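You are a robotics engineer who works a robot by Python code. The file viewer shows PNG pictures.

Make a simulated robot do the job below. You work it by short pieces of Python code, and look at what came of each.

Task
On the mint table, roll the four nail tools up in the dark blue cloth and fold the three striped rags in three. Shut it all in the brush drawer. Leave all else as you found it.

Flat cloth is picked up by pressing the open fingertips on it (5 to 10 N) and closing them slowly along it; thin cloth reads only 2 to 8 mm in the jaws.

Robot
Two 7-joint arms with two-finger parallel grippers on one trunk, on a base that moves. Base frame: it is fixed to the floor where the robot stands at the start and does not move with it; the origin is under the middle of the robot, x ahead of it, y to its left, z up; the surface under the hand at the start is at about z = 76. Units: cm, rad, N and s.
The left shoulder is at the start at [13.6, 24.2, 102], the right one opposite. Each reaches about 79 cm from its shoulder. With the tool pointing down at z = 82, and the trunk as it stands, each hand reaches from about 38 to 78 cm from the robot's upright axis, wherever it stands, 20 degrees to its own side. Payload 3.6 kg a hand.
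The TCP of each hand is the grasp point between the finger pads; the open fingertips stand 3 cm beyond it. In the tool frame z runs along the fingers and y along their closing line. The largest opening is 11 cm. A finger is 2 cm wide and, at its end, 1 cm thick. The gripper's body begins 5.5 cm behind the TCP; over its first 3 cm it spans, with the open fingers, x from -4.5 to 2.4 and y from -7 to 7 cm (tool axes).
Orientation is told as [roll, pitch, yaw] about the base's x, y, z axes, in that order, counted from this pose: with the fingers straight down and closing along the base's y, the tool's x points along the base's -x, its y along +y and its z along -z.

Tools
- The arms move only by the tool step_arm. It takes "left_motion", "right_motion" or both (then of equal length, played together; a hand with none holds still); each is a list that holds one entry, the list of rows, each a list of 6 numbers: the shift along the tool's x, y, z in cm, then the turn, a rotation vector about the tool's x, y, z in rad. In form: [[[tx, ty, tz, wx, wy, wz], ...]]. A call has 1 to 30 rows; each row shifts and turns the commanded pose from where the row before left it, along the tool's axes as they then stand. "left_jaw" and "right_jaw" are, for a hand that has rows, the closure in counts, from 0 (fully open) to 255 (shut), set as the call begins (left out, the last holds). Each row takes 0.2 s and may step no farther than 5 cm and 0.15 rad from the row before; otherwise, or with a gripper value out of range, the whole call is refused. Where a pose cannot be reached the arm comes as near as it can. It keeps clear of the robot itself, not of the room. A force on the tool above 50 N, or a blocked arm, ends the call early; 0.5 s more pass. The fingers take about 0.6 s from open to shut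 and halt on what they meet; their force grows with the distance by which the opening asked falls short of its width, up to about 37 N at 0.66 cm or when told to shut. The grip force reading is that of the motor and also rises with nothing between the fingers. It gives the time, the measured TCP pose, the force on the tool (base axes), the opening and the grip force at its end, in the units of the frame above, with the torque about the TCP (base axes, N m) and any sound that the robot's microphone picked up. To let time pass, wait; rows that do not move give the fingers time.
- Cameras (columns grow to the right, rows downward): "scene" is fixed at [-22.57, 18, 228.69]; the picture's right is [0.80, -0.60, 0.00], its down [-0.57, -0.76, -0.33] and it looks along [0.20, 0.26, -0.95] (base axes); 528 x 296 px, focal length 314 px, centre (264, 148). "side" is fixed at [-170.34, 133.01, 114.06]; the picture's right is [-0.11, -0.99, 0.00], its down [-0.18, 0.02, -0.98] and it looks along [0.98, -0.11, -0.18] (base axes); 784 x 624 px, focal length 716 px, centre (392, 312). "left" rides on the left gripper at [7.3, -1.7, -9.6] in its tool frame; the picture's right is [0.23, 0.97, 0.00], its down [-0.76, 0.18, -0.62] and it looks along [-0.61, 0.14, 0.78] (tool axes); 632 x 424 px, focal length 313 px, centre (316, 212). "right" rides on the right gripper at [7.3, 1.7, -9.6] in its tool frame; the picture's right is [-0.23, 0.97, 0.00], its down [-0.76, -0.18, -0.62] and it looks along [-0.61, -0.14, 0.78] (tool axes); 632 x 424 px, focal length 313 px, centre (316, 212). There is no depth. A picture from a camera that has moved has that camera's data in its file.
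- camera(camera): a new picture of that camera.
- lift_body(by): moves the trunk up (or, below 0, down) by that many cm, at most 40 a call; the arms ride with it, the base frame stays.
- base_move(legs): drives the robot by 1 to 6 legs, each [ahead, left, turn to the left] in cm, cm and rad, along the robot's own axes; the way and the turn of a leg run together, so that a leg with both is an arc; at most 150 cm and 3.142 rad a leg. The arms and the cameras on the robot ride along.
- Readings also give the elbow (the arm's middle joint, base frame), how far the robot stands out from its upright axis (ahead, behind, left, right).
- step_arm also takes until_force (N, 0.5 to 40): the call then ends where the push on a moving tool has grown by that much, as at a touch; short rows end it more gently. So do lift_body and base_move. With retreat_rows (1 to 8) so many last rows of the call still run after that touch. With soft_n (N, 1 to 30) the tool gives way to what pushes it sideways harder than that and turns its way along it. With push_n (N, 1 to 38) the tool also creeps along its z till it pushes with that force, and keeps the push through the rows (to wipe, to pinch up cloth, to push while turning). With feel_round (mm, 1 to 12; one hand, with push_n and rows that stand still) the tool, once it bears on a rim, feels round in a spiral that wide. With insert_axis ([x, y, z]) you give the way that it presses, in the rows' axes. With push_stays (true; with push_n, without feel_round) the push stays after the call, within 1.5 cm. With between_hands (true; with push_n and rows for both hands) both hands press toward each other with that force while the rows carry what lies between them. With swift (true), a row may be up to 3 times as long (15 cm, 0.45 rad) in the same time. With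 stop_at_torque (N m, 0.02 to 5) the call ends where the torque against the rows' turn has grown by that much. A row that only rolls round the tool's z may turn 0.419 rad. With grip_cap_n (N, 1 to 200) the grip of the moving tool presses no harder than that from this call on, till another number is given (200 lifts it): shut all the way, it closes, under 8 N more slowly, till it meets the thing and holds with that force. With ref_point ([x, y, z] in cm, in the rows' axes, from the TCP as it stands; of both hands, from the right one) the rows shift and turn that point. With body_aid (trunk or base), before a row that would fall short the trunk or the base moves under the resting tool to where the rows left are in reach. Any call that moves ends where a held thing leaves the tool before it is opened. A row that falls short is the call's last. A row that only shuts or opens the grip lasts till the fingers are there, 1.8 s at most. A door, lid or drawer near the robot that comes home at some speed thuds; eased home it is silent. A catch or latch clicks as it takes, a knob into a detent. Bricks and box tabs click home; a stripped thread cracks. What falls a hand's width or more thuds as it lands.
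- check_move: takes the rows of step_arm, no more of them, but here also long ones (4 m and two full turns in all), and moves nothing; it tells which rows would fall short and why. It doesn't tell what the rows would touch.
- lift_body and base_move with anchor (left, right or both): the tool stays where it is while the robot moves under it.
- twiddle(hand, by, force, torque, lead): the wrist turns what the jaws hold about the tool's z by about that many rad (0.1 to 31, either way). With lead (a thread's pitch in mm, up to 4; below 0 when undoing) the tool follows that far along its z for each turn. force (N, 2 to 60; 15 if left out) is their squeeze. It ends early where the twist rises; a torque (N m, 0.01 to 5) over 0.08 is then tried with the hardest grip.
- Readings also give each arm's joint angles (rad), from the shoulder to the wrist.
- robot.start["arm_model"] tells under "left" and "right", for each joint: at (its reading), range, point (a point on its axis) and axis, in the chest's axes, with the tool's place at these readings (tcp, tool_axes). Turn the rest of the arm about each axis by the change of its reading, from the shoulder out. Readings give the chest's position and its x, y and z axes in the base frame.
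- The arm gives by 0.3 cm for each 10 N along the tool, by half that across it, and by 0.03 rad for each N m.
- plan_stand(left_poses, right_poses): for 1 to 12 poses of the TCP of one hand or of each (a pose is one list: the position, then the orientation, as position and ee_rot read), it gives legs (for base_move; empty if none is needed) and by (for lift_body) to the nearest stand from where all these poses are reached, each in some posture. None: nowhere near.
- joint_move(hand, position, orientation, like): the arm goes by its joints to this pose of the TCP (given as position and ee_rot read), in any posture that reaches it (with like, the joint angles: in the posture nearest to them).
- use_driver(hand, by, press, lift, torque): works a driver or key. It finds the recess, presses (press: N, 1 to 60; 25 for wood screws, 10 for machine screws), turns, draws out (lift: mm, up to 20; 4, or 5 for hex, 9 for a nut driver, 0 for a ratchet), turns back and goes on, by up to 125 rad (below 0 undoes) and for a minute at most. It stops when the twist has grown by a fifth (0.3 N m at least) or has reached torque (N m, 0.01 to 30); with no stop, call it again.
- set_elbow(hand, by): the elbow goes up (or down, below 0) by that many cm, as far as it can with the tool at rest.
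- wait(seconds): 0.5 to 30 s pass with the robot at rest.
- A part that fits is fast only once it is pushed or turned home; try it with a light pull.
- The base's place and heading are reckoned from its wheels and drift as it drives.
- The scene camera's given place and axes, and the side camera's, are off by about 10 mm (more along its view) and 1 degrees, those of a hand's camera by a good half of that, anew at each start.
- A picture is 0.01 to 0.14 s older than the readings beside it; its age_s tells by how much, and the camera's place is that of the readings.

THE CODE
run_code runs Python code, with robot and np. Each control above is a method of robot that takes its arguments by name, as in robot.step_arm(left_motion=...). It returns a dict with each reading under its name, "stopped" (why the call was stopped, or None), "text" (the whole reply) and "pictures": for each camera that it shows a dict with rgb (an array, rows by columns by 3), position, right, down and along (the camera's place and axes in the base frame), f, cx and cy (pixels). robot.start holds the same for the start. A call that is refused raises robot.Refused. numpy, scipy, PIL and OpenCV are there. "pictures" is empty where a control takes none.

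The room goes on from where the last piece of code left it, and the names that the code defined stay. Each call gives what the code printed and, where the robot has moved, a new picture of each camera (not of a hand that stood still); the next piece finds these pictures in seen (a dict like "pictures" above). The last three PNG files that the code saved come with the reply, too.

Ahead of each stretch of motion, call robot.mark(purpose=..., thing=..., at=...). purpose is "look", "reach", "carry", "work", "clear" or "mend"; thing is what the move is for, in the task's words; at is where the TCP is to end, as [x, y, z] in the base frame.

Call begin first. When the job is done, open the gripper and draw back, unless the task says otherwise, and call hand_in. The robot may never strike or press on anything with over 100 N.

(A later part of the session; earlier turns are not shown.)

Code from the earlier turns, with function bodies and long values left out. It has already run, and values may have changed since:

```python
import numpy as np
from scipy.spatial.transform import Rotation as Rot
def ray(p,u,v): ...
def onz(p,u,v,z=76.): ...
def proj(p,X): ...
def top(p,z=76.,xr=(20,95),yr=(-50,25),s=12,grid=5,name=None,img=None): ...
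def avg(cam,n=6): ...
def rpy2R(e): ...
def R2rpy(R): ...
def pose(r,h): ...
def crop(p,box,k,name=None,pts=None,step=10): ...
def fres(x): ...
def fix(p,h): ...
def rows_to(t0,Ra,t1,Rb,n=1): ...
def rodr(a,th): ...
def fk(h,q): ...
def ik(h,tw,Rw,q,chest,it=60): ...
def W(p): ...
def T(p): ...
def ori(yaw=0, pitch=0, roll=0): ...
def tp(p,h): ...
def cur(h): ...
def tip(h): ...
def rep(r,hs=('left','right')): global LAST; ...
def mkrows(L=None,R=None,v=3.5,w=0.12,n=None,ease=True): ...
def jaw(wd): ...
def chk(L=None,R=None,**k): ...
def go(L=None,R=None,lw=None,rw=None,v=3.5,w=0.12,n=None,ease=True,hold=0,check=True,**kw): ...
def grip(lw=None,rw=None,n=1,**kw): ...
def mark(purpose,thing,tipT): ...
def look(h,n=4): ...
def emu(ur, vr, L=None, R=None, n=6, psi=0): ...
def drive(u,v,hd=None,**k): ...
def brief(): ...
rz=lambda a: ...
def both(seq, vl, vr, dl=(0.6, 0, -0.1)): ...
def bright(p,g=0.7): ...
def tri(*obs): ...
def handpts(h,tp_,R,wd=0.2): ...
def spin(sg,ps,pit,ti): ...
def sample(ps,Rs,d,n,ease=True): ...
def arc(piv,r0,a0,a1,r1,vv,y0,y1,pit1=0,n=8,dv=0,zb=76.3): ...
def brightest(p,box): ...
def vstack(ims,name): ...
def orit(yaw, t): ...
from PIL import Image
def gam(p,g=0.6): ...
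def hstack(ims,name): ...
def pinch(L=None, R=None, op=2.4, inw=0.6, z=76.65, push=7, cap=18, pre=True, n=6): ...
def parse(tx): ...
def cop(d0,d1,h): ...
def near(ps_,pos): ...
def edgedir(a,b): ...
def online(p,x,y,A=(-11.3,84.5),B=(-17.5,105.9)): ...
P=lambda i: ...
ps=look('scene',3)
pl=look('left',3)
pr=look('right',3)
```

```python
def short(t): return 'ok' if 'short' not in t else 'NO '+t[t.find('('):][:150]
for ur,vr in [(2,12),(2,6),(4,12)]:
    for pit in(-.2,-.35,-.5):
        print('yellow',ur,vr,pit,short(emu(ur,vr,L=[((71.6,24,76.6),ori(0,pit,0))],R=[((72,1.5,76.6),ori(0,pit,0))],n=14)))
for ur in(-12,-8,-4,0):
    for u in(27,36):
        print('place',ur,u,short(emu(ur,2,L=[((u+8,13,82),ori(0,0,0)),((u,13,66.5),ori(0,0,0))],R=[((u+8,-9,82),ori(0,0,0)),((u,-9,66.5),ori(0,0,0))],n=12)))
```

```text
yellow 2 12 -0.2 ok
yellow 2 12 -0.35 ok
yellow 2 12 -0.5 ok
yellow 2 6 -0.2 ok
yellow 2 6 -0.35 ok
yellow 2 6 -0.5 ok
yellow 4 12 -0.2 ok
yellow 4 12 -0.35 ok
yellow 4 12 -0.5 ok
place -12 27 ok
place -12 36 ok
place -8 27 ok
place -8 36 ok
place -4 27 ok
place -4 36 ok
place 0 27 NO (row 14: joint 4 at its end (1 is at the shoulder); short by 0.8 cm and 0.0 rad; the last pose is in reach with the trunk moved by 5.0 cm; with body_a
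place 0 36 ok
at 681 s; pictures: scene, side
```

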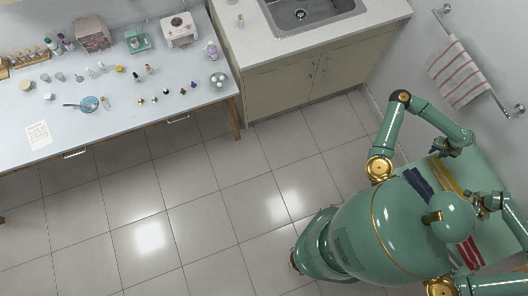

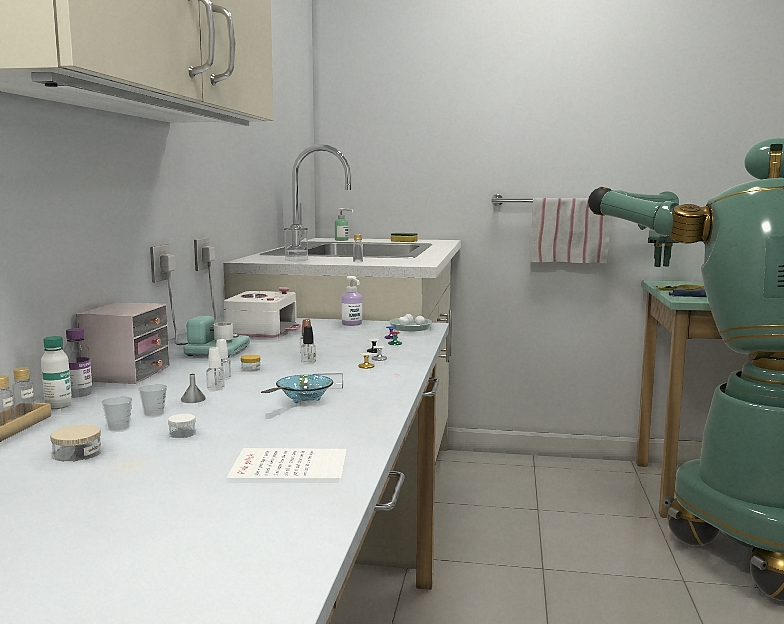

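```python
for ur,vr in [(0,3),(-2,3),(-4,3)]:
    for pit in(-.2,-.35,-.5):
        print('yellow',ur,vr,pit,short(emu(ur,vr,L=[((71.6,24,76.6),ori(0,pit,0))],R=[((72,1.5,76.6),ori(0,pit,0))],n=14)))
    for pit in(0,-.2,-.35):
        print('red',ur,vr,pit,short(emu(ur,vr,L=[((63.4,-1.5,76.6),ori(0,pit,0))],R=[((63,-24,76.6),ori(0,pit,0))],n=14)))
    print('place',ur,short(emu(ur,vr,L=[((35,13,82),ori(0,0,0)),((27,13,66.5),ori(0,0,0))],R=[((35,-9,82),ori(0,0,0)),((27,-9,66.5),ori(0,0,0))],n=12)))
for ur,vr in [(-2,3),(-10,3)]:
  for h in 'LR':
    for pit in(-.5,-.8,-1.1):
        Rh=ori(-1.57,pit,0)
        a={h:[((38,3,80),Rh),((42,3,68),Rh),((22,3,68),Rh)]}
        print('handle',ur,h,pit,short(emu(ur,vr,n=9,**a)))
```

```text
yellow 0 3 -0.2 ok
yellow 0 3 -0.35 ok
yellow 0 3 -0.5 ok
red 0 3 0 ok
red 0 3 -0.2 ok
red 0 3 -0.35 ok
place 0 NO (row 15: the arm would meet the robot's body; short by 1.2 cm and 0.0 rad; the last pose is in reach with the trunk moved by 5.0 cm; with body_aid the
yellow -2 3 -0.2 ok
yellow -2 3 -0.35 ok
yellow -2 3 -0.5 ok
red -2 3 0 ok
red -2 3 -0.2 ok
red -2 3 -0.35 ok
place -2 NO (row 18: the arm would meet the robot's body; short by 0.5 cm and 0.0 rad; the last pose is in reach with the trunk moved by 5.0 cm; with body_aid the
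yellow -4 3 -0.2 NO (row 13: joint 7 at its end (1 is at the shoulder); short by 0.4 cm and 0.0 rad; the last pose is in reach with the trunk moved by -5.0 cm; with body_
yellow -4 3 -0.35 ok
yellow -4 3 -0.5 ok
red -4 3 0 NO (row 14: joint 2 at its end (1 is at the shoulder); short by 0.7 cm and 0.035 rad; the last pose is in reach with the trunk moved by -5.0 cm; with bod
red -4 3 -0.2 ok
red -4 3 -0.35 ok
place -4 ok
handle -2 L -0.5 NO (row 20: the arm would meet the robot's body; short by 0.6 cm and 0.0 rad; the last pose is in reach with the trunk moved by 20.0 cm; with body_aid th
handle -2 L -0.8 NO (row 6: joint 4 at its end (1 is at the shoulder); short by 1.0 cm and 0.052 rad; no clear posture reaches the last pose from here; it does with the b
handle -2 L -1.1 NO (row 4: joint 4 at its end (1 is at the shoulder); short by 0.5 cm and 0.017 rad; no clear posture reaches the last pose from here; it does with the b
handle -2 R -0.5 NO (row 21: the arm would meet the robot's body; short by 1.9 cm and 0.0 rad; the last pose is in reach with the trunk moved by 20.0 cm; with body_aid th
handle -2 R -0.8 NO (row 8: the arm would meet the robot's body; short by 1.4 cm and 0.122 rad; no clear posture reaches the last pose from here; it does with the base 0.
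handle -2 R -1.1 NO (row 7: the arm would meet the robot's body; short by 1.7 cm and 0.157 rad; no clear posture reaches the last pose from here; it does with the base -7
handle -10 L -0.5 NO (row 7: the arm would meet the other arm; short by 0.9 cm and 0.035 rad; the last pose is in reach with the trunk moved by 15.0 cm; with body_aid the 
handle -10 L -0.8 NO (row 22: the arm would meet the robot's body; short by 1.1 cm and 0.0 rad; the last pose is in reach with the trunk moved by 15.0 cm; with body_aid th
handle -10 L -1.1 NO (row 9: the arm would meet the robot's body; short by 2.0 cm and 0.105 rad; the last pose is in reach with the trunk moved by 10.0 cm; with body_aid t
handle -10 R -0.5 NO (row 24: the arm would meet the robot's body; short by 0.6 cm and 0.0 rad; the last pose is in reach with the trunk moved by 15.0 cm; with body_aid th
handle -10 R -0.8 NO (row 23: the arm would meet the robot's body; short by 2.2 cm and 0.0 rad; the last pose is in reach with the trunk moved by 15.0 cm; with body_aid th
handle -10 R -1.1 NO (row 9: the arm would meet the robot's body; short by 0.4 cm and 0.07 rad; the last pose is in reach with the trunk moved by 10.0 cm; with body_aid th
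at 681 s; pictures: scene, side
```

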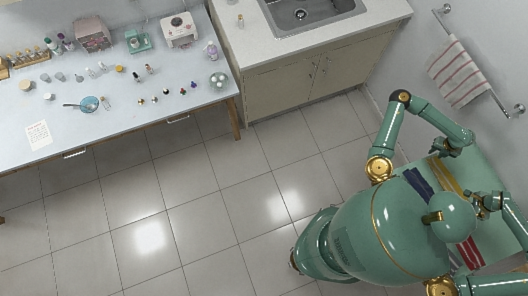

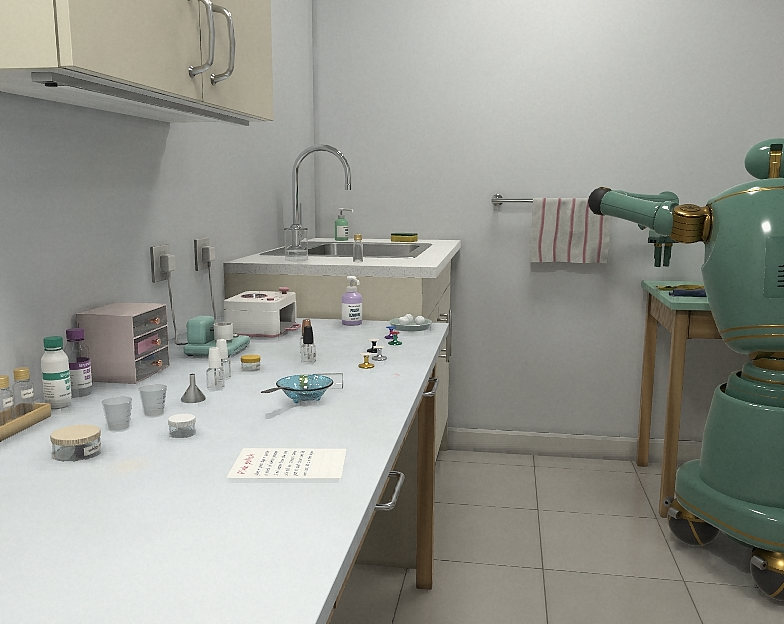

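```python
for ur,vr in [(-12,3),(-15,3),(-18,3),(-12,10)]:
    for pit in(-.3,-.45):
        Rh=ori(-1.57,pit,0)
        print('handle',ur,vr,pit,short(emu(ur,vr,n=9,L=[((50,24,90),ori(0,0,0))]*3,R=[((38,2,80),Rh),((42,2,68),Rh),((21,2,68),Rh)])))
```

```text
handle -12 3 -0.3 NO (row 26: the arm would meet the robot's body; short by 0.6 cm and 0.0 rad; the last pose is in reach with the trunk moved by 5.0 cm; with body_aid the
handle -12 3 -0.45 NO (row 25: the arm would meet the robot's body; short by 0.9 cm and 0.0 rad; the last pose is in reach with the trunk moved by 10.0 cm; with body_aid th
handle -15 3 -0.3 ok
handle -15 3 -0.45 NO (row 27: the arm would meet the robot's body; short by 2.5 cm and 0.0 rad; the last pose is in reach with the trunk moved by 5.0 cm; with body_aid the
handle -18 3 -0.3 ok
handle -18 3 -0.45 ok
handle -12 10 -0.3 NO (row 27: the arm would meet the robot's body; short by 1.5 cm and 0.0 rad; the last pose is in reach with the trunk moved by 5.0 cm; with body_aid the
handle -12 10 -0.45 NO (row 26: the arm would meet the robot's body; short by 1.3 cm and 0.0 rad; the last pose is in reach with the trunk moved by 10.0 cm; with body_aid th
at 681 s; pictures: scene, side
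```

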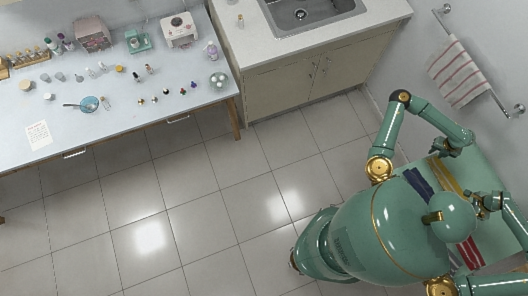

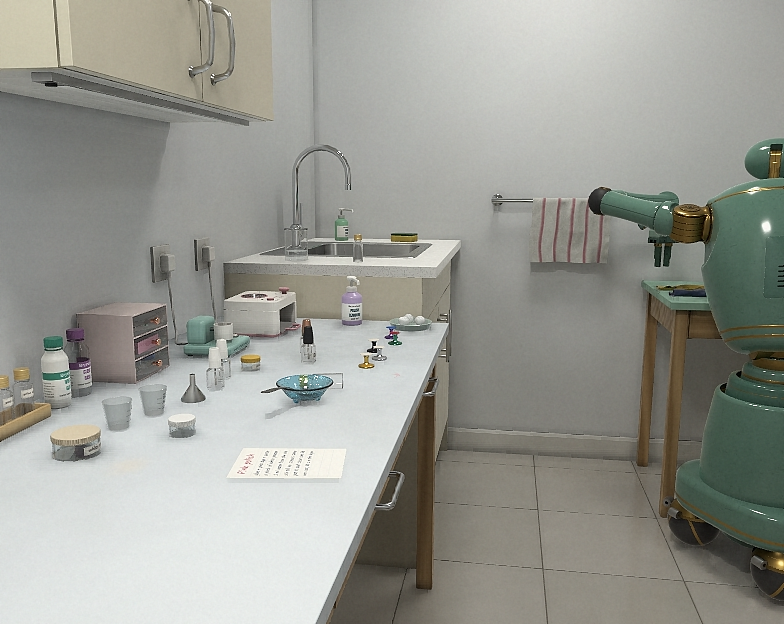

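```python
mark('reach','brush drawer',(41.5,3,68.5))
drive(-18,3)
pr0=look('right',3)
Rh=ori(-1.57,-.5,0)
go(L=[((33,24,87),ori(-1.0,-.1,0))],R=[((34.5,2.5,78),Rh)],rw=3.6,v=3)
pl=look('left',3); pr=look('right',3); ps=look('scene',3); pd=look('side',3)
Image.fromarray(gam(pr)['rgb']).resize((1264,848),Image.BICUBIC).save('a.png')
hstack([Image.fromarray(gam(pr0)['rgb']),Image.fromarray(pl['rgb'])],'b.png')
crop(pd,(640,260,784,380),7,'c.png')
```

```text
t=683.5 stopped=None
 left: tcp[32.3, 25.99, 88.02] tip[32.27, 25.98, 85.02] rpy[-0.0, -0.01, -2.44] F[0.1, -0.3, 0.6] w=3.56 gf=0.0 q[2.2, 0.9, -1.8, 2.0, 2.3, -1.8, -0.8]
 right: tcp[30.84, -1.07, 87.98] tip[30.83, -1.08, 84.98] rpy[-0.01, 0.0, -0.7] F[0.2, 0.7, -0.1] w=0.81 gf=0.1 q[2.4, 0.3, -2.0, 1.8, -1.6, 1.5, -1.5]
base [-17.84   2.41   0.  ] -0.008
t=686.7 stopped=None
 left: tcp[32.67, 23.98, 90.0] tip[32.99, 23.99, 87.02] rpy[0.09, -0.06, -1.0] F[0.0, 0.3, 0.0] w=3.56 gf=0.2 q[2.5, 0.8, -2.0, 2.1, 2.3, -1.6, 0.6]
 right: tcp[33.05, 2.56, 80.64] tip[34.5, 2.56, 78.01] rpy[0.5, 0.0, -1.57] F[0.6, 0.5, 0.6] w=3.6 gf=0.0 q[2.3, 0.1, -2.1, 2.0, -2.3, 1.4, 0.0]
 {"left joints allow a turn about the tool's z of": [4.363, -2.618], "right joints allow a turn about the tool's z of": [3.491, -3.491]}
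at 687 s; pictures: scene, right, left, side, a.png, b.png, c.png
```

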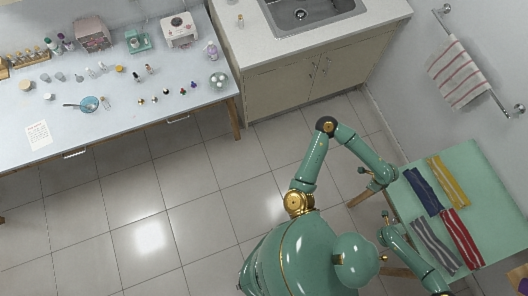

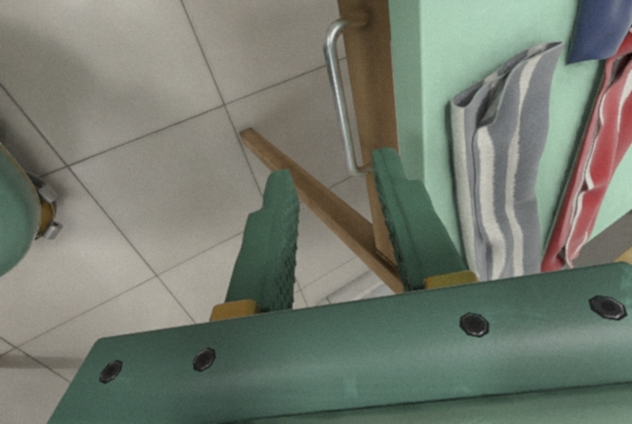

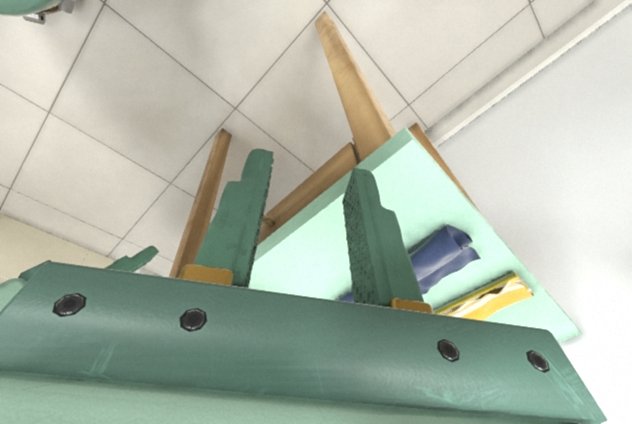

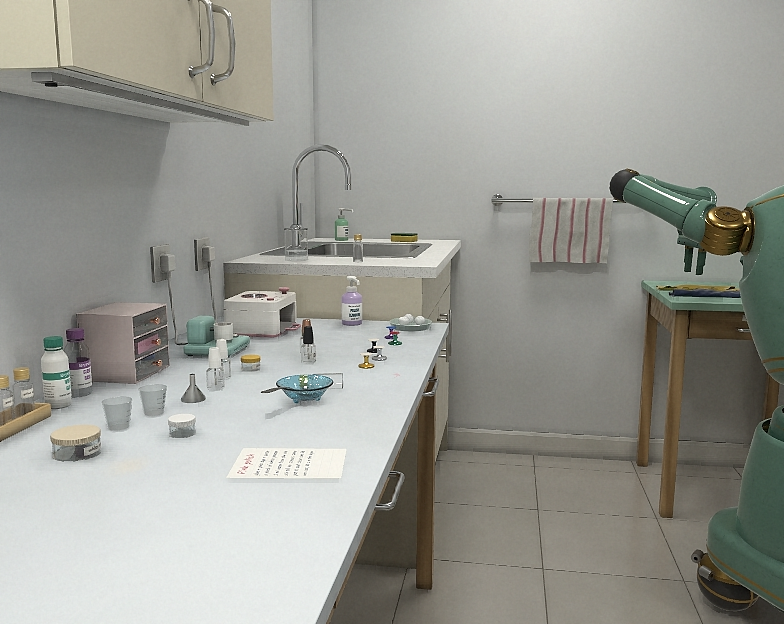

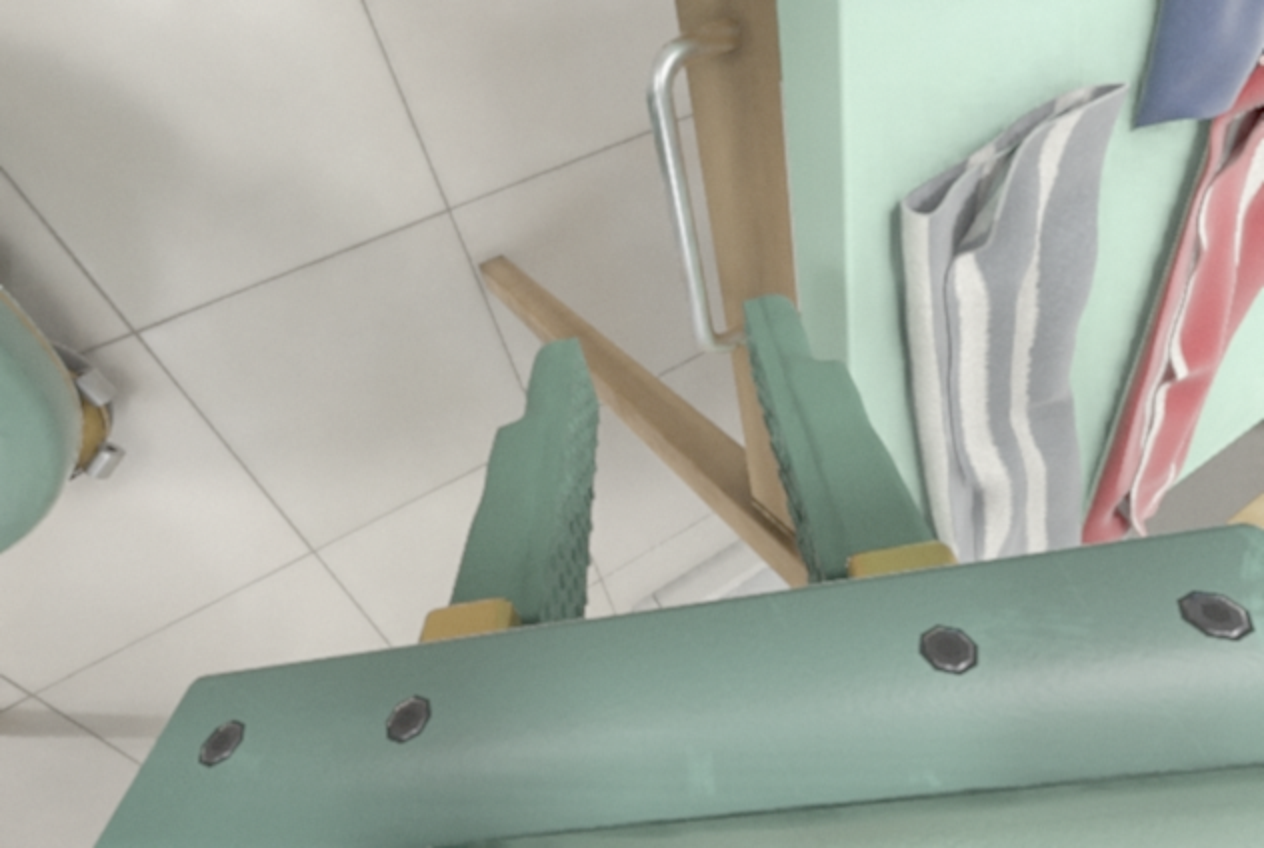

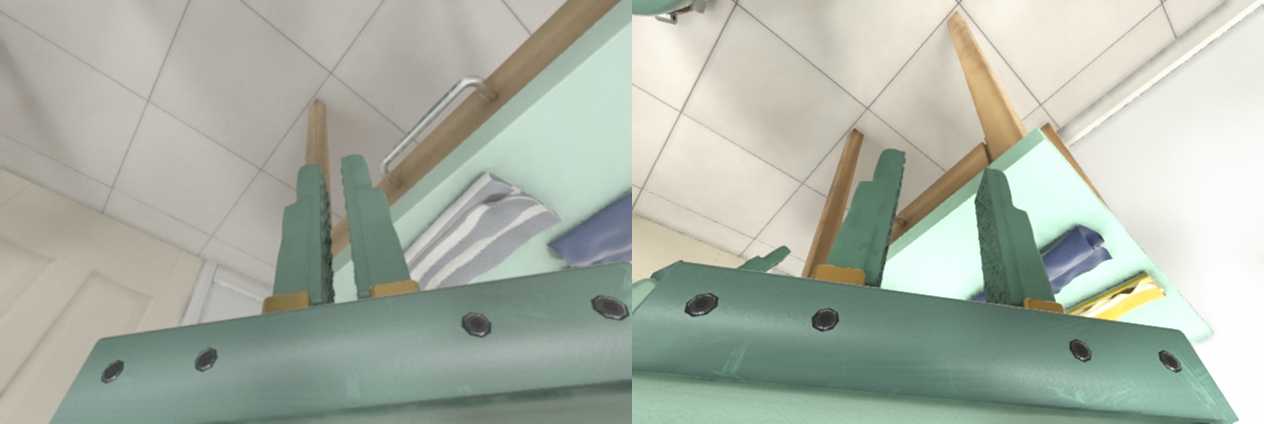

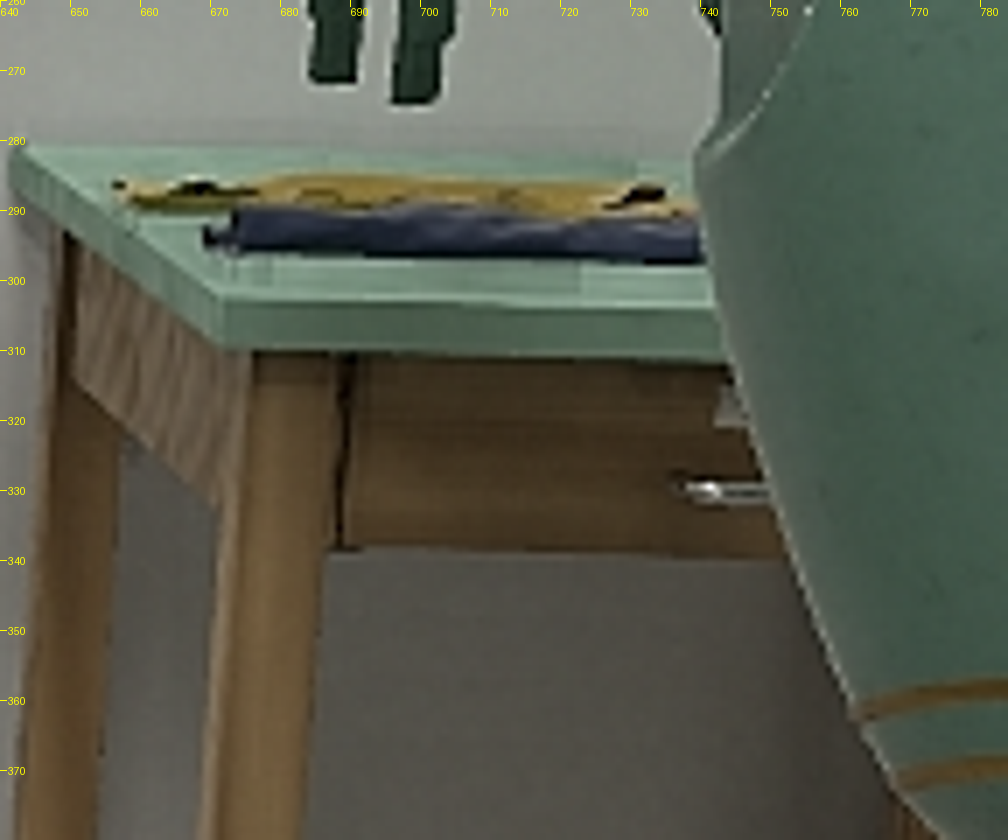

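```python
hstack([crop(gam(pr0),(360,55,520,205),5),crop(gam(pr),(300,0,440,200),4)],'a.png')
print('left post foot',tri((pr0,492,96),(pr,364,20)))
print('left bend',tri((pr0,469,79),(pr,331,32)))
print('right bend',tri((pr0,384,166),(pr,354,171)))
print('table edge top',onz(pr,421,10,76.3),onz(pr,424,170,76.3),onz(pr0,600,56,76.3))
print('grey corners',tri((pr0,487,172),(pr,451,102)),tri((pr0,559,220),(pr,563,43)))
print('side', proj(pd,[[42.3,27,76.3],[42.3,27,73.5],[44,6,67],[44,21,64]])[0])
```

```text
left post foot (array([43.97,  6.45, 68.61]), [0.02, 0.02])
left bend (array([41.93,  6.22, 67.23]), [0.08, 0.08])
right bend (array([41.31, -4.63, 68.27]), [0.09, 0.09])
table edge top [41.82587194  7.37735209 76.3       ] [41.7364654  -1.39318162 76.3       ] [42.27962378 11.31056997 76.3       ]
grey corners (array([43.72,  2.3 , 76.45]), [0.01, 0.01]) (array([51.4 ,  3.17, 77.57]), [0.02, 0.02])
side [[678.84922136 298.30734519]
 [678.22754807 306.77573265]
 [743.26978367 327.30912098]
 [694.06208037 334.76684557]]
at 687 s; pictures: a.png
```

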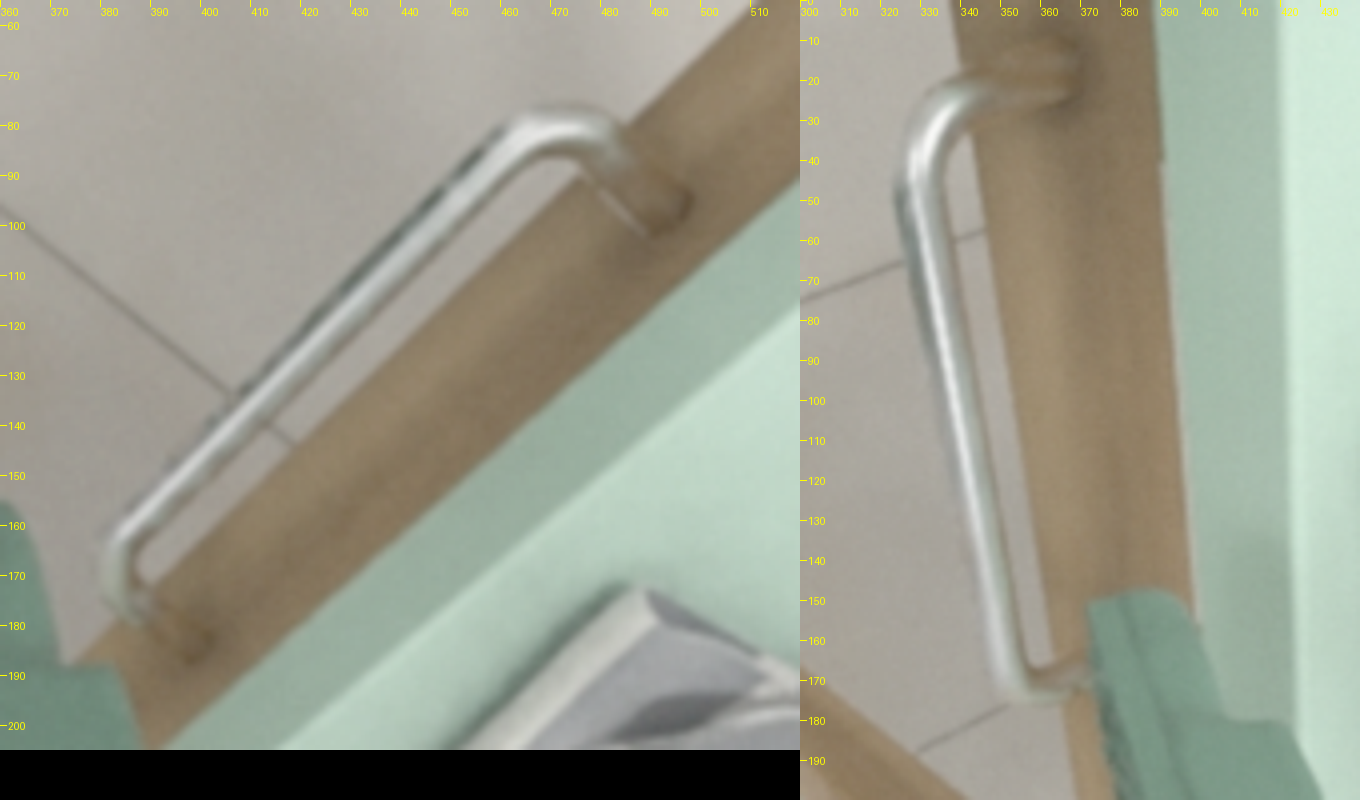

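```python
for z in(67,67.5,68): print(z,onz(pr,340,105,z).round(2),onz(pr0,421,125,z).round(2))
bar=np.array([41.4,0.8,67.5])
def hp(D,pit,dep=1.2):
    Rr=ori(-1.57,pit,0); return (bar+[-D,0,0]+dep*Rr[:,2],Rr)
print(chk(R=[hp(0,-.9,-3),hp(0,-.9),hp(4,-.9),hp(15,-.45),hp(22,-.4)],v=4))
go(R=[hp(0,-.9,-3.2)],rw=2.8,v=3)
pr2=look('right',3)
crop(gam(pr2),(200,0,480,260),4,'a.png',pts=proj(pr2,[bar,bar+[0,3,0],bar-[0,3,0]])[0])
```

```text
67 [41.76  0.95 67.  ] [41.78  0.59 67.  ]
67.5 [41.49  1.15 67.5 ] [41.52  0.66 67.5 ]
68 [41.22  1.36 68.  ] [41.25  0.72 68.  ]
12 rows: right hand would fall short: row 5, 12 (row 5: joint 3, 5 at its end (1 is at the shoulder); short by 2.8 cm and 0.017 rad; another posture of the arm reaches the last pose; with body_aid the robot looks for a place from which the rows are in reach)
t=688.7 stopped=None
 right: tcp[36.5, 0.77, 71.38] tip[38.84, 0.76, 69.51] rpy[0.9, -0.0, -1.58] F[1.1, 0.6, 1.0] w=2.82 gf=0.1 q[2.2, -0.2, -2.6, 1.9, -2.9, 1.4, 0.7]
 {"right joints allow a turn about the tool's z of": [2.269, -3.665]}
at 689 s; pictures: scene, right, side, a.png
```

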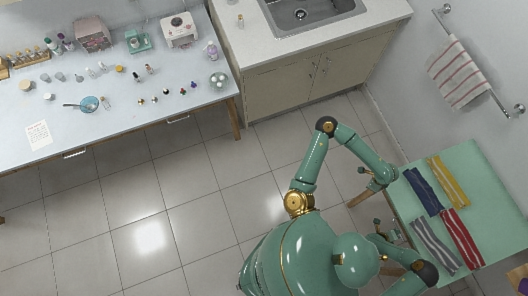

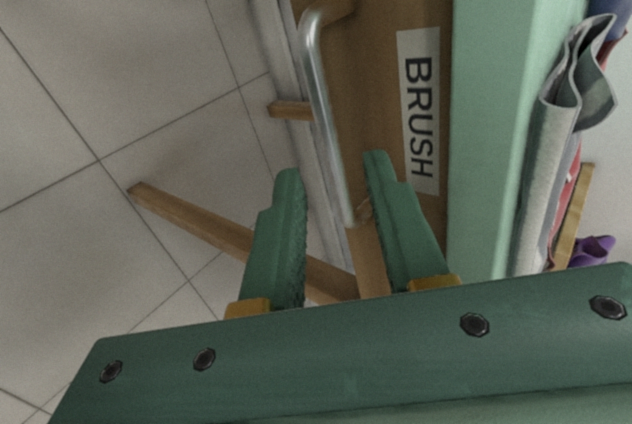

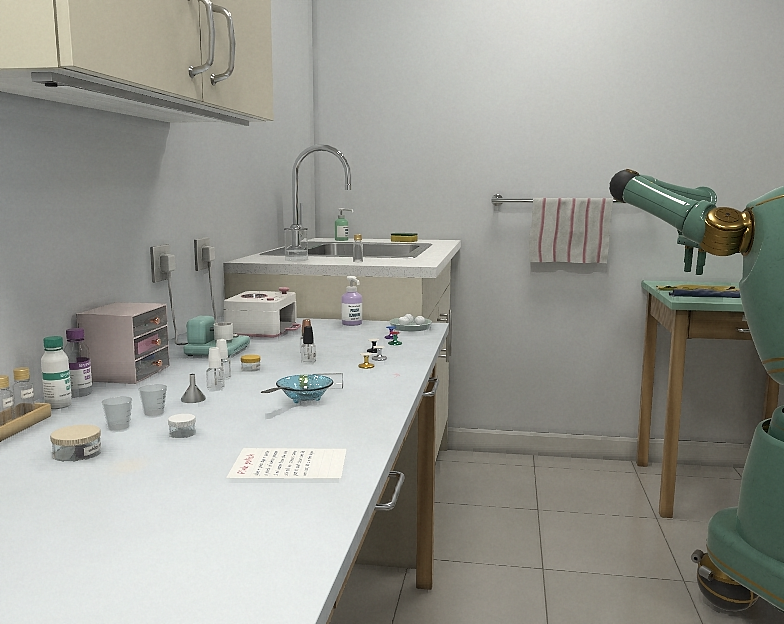

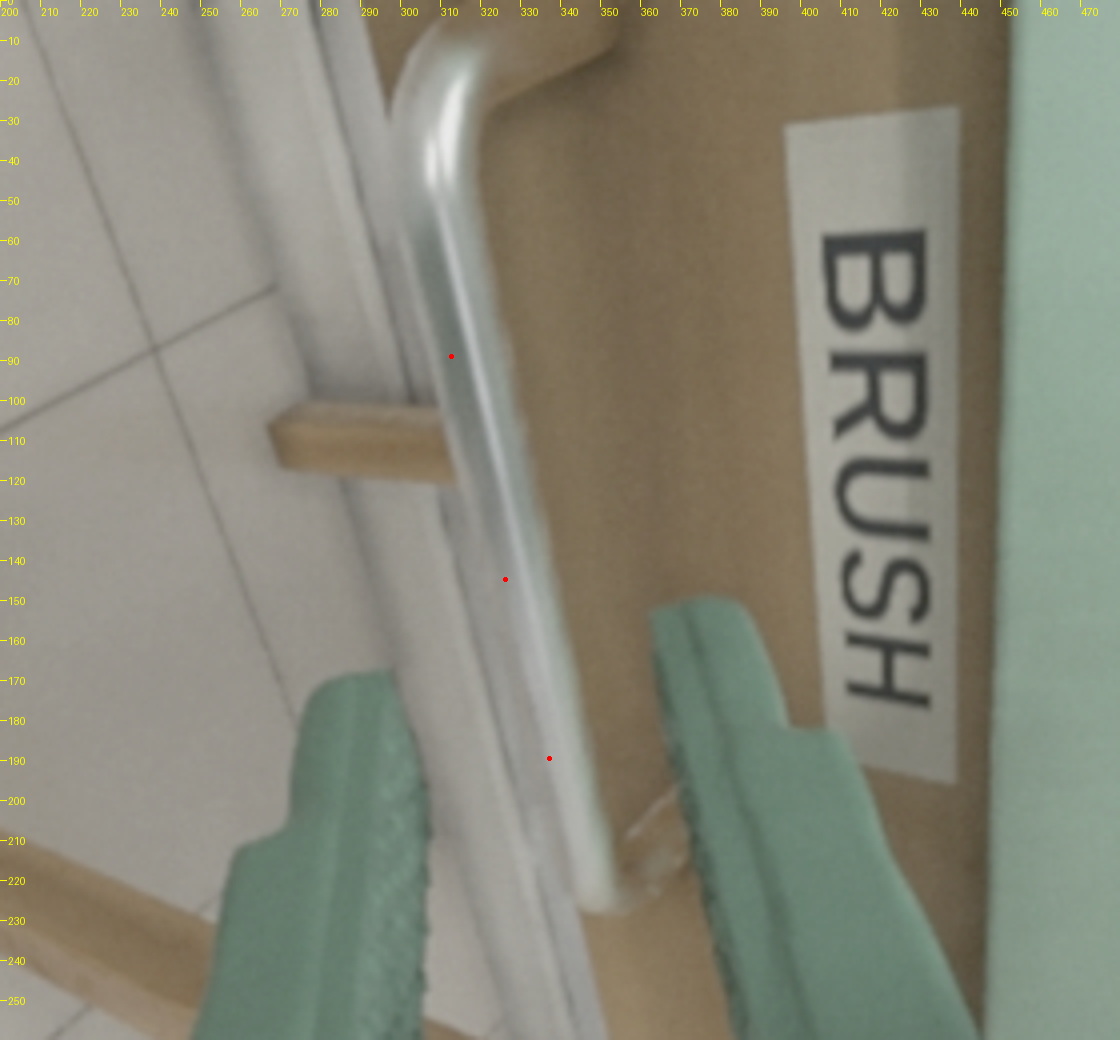

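```python
bar=np.array([41.4,0.6,67.85])
def hp(D,pit,dep=1.2,t=0):
    Rr=ori(-1.57,pit,0)@Rot.from_euler('y',t).as_matrix(); return (bar+[-D,0,0]+dep*Rr[:,2],Rr)
for t in(0,.2,.4,-.2):
    for p0 in(-.9,-.8):
        print(t,p0,hp(0,p0,t=t)[1][:,2].round(2),short(chk(R=[hp(0,p0,t=t),hp(2,p0,t=t),hp(8,-.55,t=t),hp(14,-.4,t=t),hp(22,-.35,t=t)],v=2)))
```

```text
0 -0.9 [ 0.78  0.   -0.62] NO (row 2: joint 3, 5 at its end (1 is at the shoulder); short by 2.0 cm and 0.017 rad; another posture of the arm reaches the last pose; with body_aid t
0 -0.8 [ 0.72  0.   -0.7 ] ok
0.2 -0.9 [ 0.77  0.2  -0.61] NO (row 1: joint 3, 5 at its end (1 is at the shoulder); short by 1.9 cm and 0.052 rad; another posture of the arm reaches the last pose; with body_aid t
0.2 -0.8 [ 0.7   0.2  -0.68] NO (row 1: joint 3, 5 at its end (1 is at the shoulder); short by 1.8 cm and 0.052 rad; another posture of the arm reaches the last pose; with body_aid t
0.4 -0.9 [ 0.72  0.39 -0.57] NO (row 1: joint 3, 5 at its end (1 is at the shoulder); short by 1.5 cm and 0.07 rad; another posture of the arm reaches the last pose; with body_aid th
0.4 -0.8 [ 0.66  0.39 -0.64] NO (row 1: joint 3, 5 at its end (1 is at the shoulder); short by 1.5 cm and 0.07 rad; another posture of the arm reaches the last pose; with body_aid th
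-0.2 -0.9 [ 0.77 -0.2  -0.61] ok
-0.2 -0.8 [ 0.7  -0.2  -0.68] ok
at 689 s; pictures: scene, side
```

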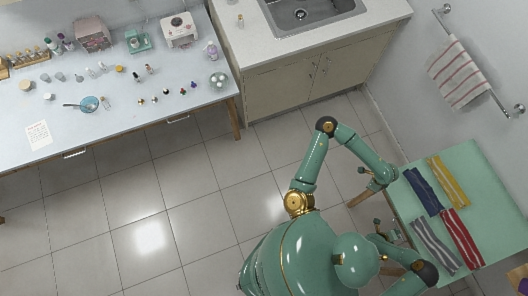

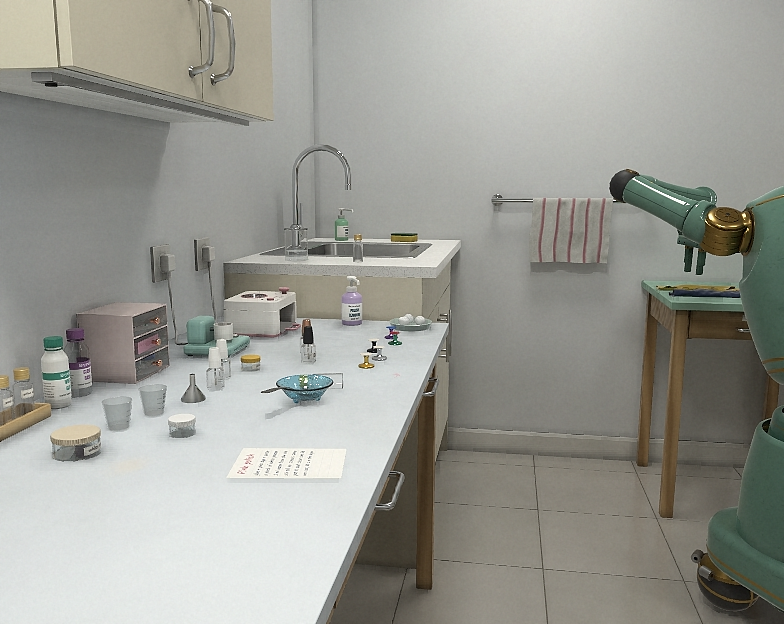

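```python
go(R=[hp(0,-.82,1.3,t=-.1)],rw=2.8,v=1.5,until_force=6)
grip(rw=0,n=1,grip_cap_n=22)
r=robot.wait(seconds=0.5); rep(r,['right'])
pr2=look('right',3)
crop(gam(pr2),(200,0,480,260),4,'a.png')
```

```text
t=691.0 stopped=None
 right: tcp[40.14, 0.71, 68.97] tip[42.34, 0.43, 66.94] rpy[0.83, -0.06, -1.64] F[1.0, 0.8, 0.7] w=2.82 gf=0.0 q[2.1, -0.2, -2.5, 1.7, -2.7, 1.3, 0.4]
 {"right joints allow a turn about the tool's z of": [2.618, -3.491]}
t=692.0 stopped=None
 right: tcp[40.09, 0.72, 68.83] tip[42.28, 0.43, 66.8] rpy[0.82, -0.07, -1.64] F[-2.7, 2.0, 0.7] w=0.99 gf=23.5 q[2.1, -0.2, -2.5, 1.7, -2.7, 1.3, 0.4]
 {'left_mean force': [0.12, 0.23, 0.45], 'right_mean force': [0.02, 0.75, 0.14], "right joints allow a turn about the tool's z of": [2.618, -3.491]}
t=692.5 stopped=None
 right: tcp[40.09, 0.72, 68.83] tip[42.27, 0.43, 66.79] rpy[0.82, -0.07, -1.64] F[-2.5, 1.5, 0.8] w=0.99 gf=23.4 q[2.1, -0.2, -2.5, 1.7, -2.7, 1.3, 0.4]
 {'left_mean force': [0.08, 0.15, 0.5], 'right_mean force': [-2.21, 1.99, 0.76]}
at 693 s; pictures: scene, right, side, a.png
```

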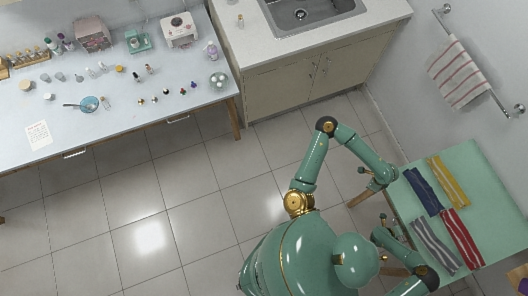

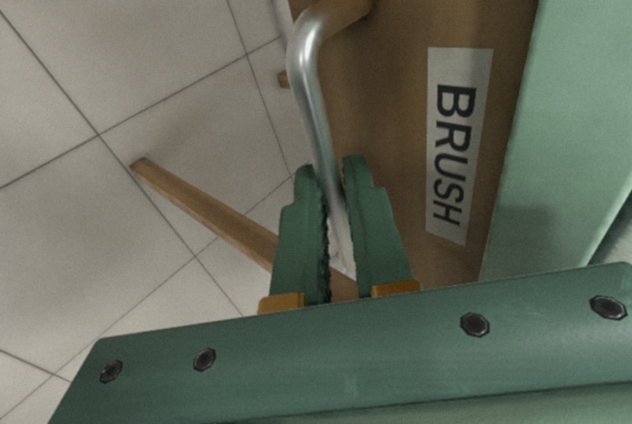

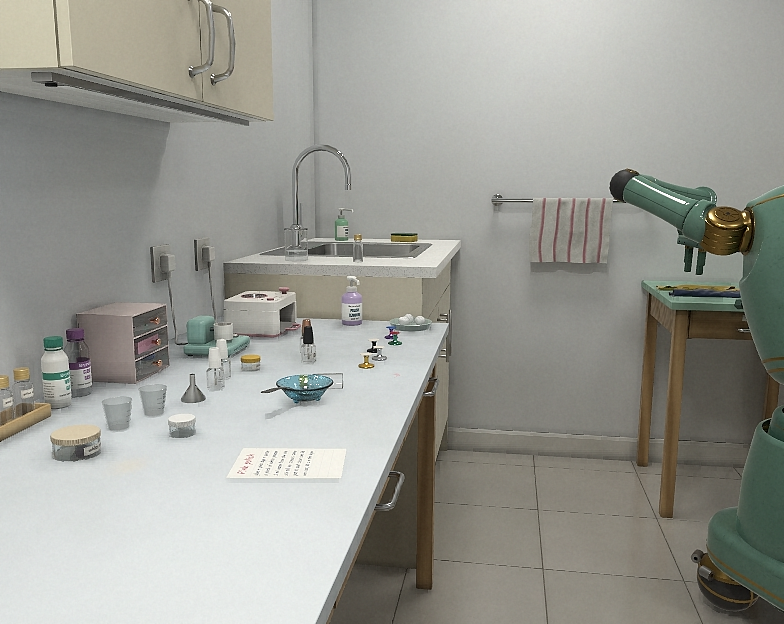

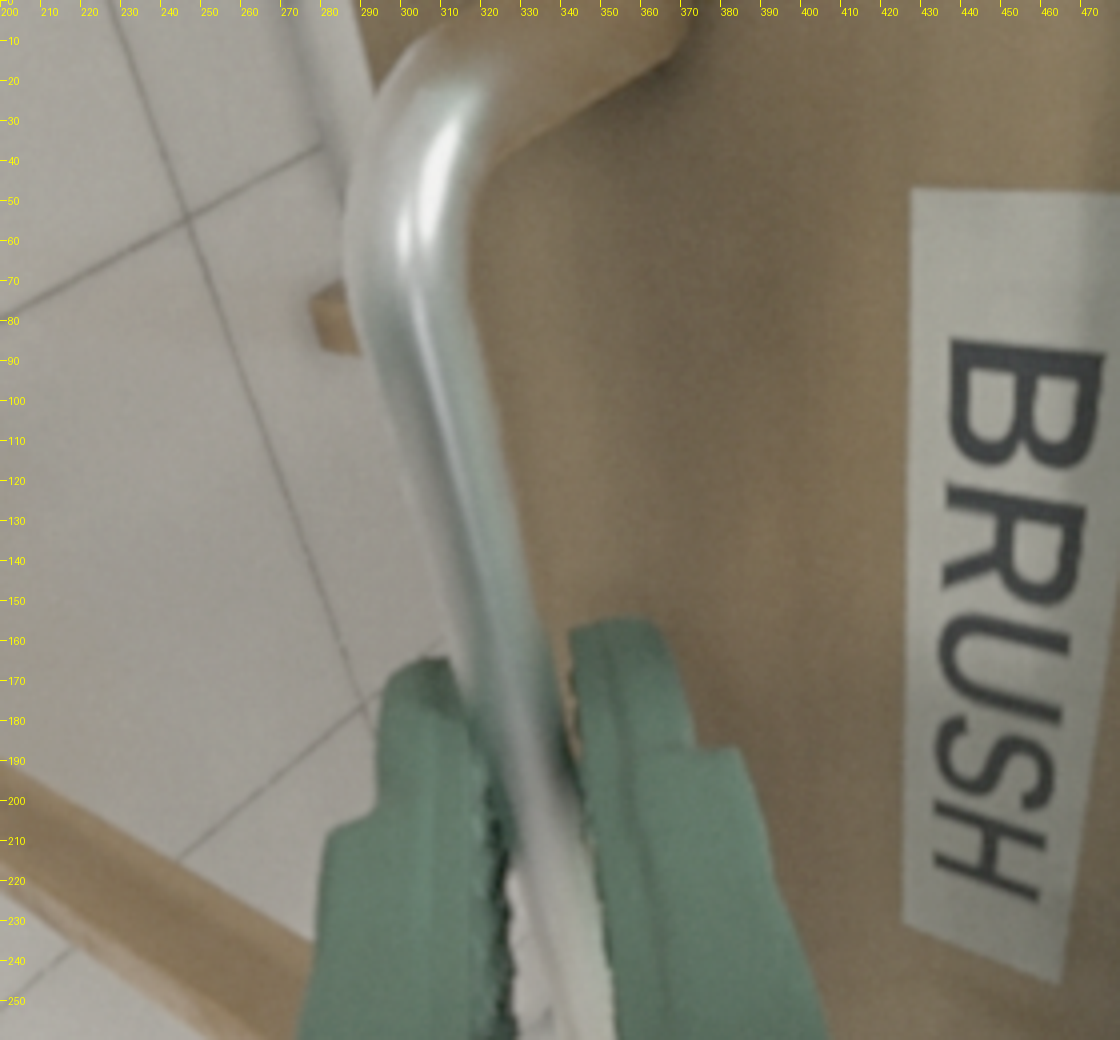

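```python
bar=tip('right')-1.3*cur('right')[1][:,2]; print(bar)
mark('work','brush drawer',bar-[21,0,1])
r=go(R=[hp(2,-.82,1.3,t=-.1),hp(8,-.58,1.3,t=-.1),hp(12,-.48,1.3,t=-.1)],v=1.0,until_force=22)
pr=look('right',3); pl=look('left',3); ps=look('scene',3)
hstack([Image.fromarray(pl['rgb']),Image.fromarray(gam(pr)['rgb'])],'a.png')
crop(ps,(340,150,500,296),6,'c.png')
```

```text
[41.3273819   0.55598479 67.67523182]
t=697.6 stopped=None
 right: tcp[28.93, 0.69, 69.21] tip[30.35, 0.4, 66.58] rpy[0.5, -0.09, -1.62] F[6.4, 0.9, 1.3] w=0.99 gf=23.2 q[2.1, -0.1, -2.3, 2.0, -2.5, 1.3, 0.4]
 {"right joints allow a turn about the tool's z of": [2.967, -3.665]}
at 698 s; pictures: scene, right, side, a.png, c.png
```

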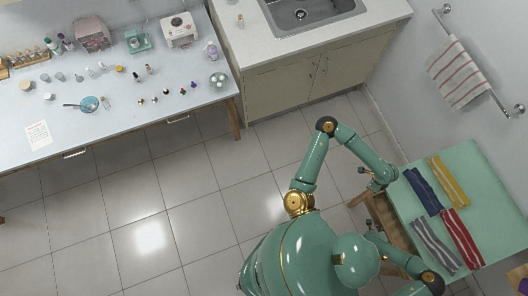

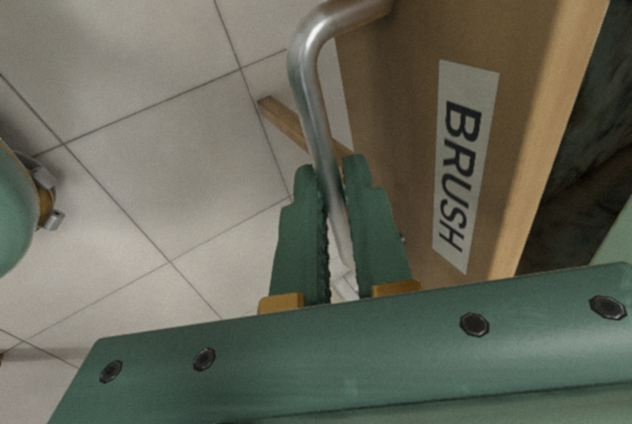

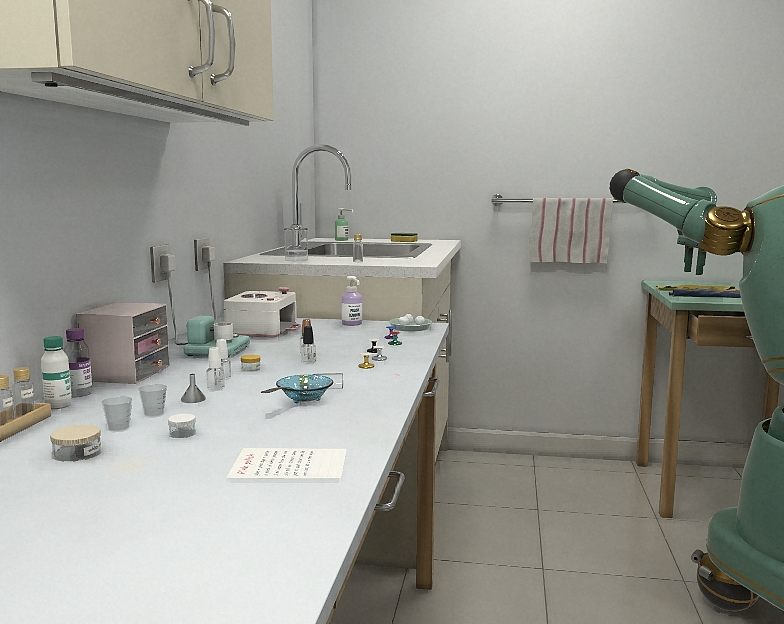

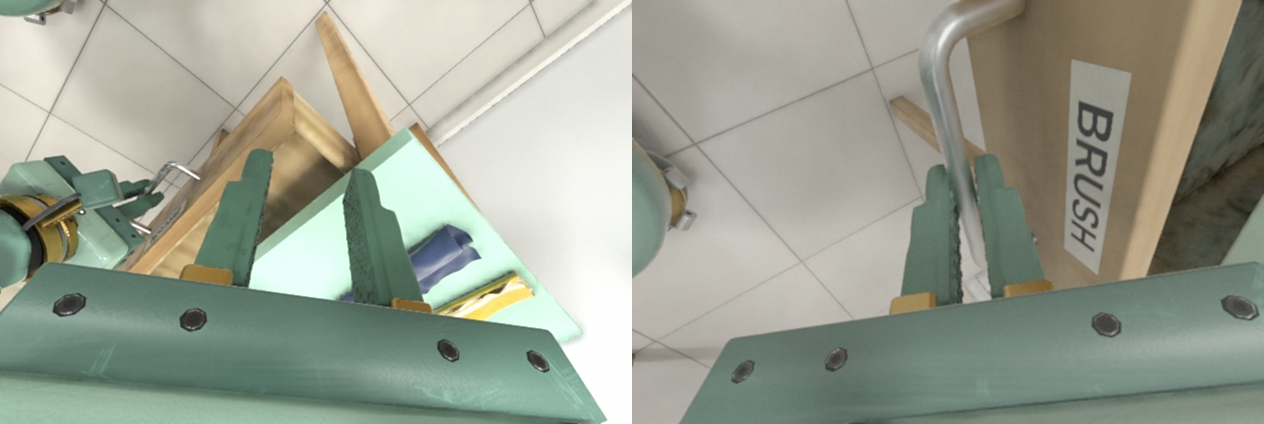

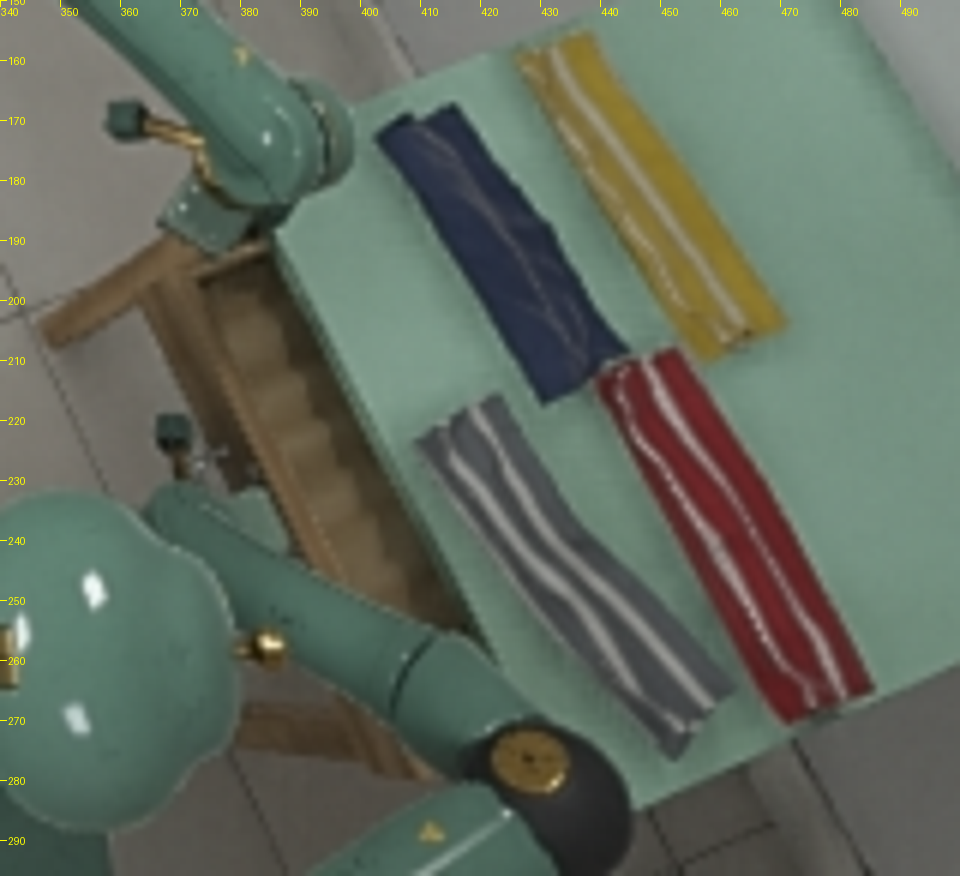

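```python
r=go(R=[hp(22.3,-.38,1.3,t=-.1)],v=1.0,until_force=15)
D=41.33-(tip('right')-1.3*cur('right')[1][:,2])[0]; print('D',D)
pl=look('left',3); ps=look('scene',3)
Image.fromarray(pl['rgb']).resize((1264,848),Image.BICUBIC).save('a.png')
crop(ps,(330,150,490,296),6,'c.png')
```

```text
t=702.2 stopped=None
 right: tcp[18.46, 0.71, 69.32] tip[19.56, 0.4, 66.55] rpy[0.38, -0.1, -1.61] F[5.9, -0.4, -1.9] w=0.99 gf=23.1 q[2.1, -0.2, -2.3, 2.2, -2.5, 1.5, 0.5]
 {"right joints allow a turn about the tool's z of": [2.967, -3.84]}
D 22.24719018271502
at 702 s; pictures: scene, right, side, a.png, c.png
```

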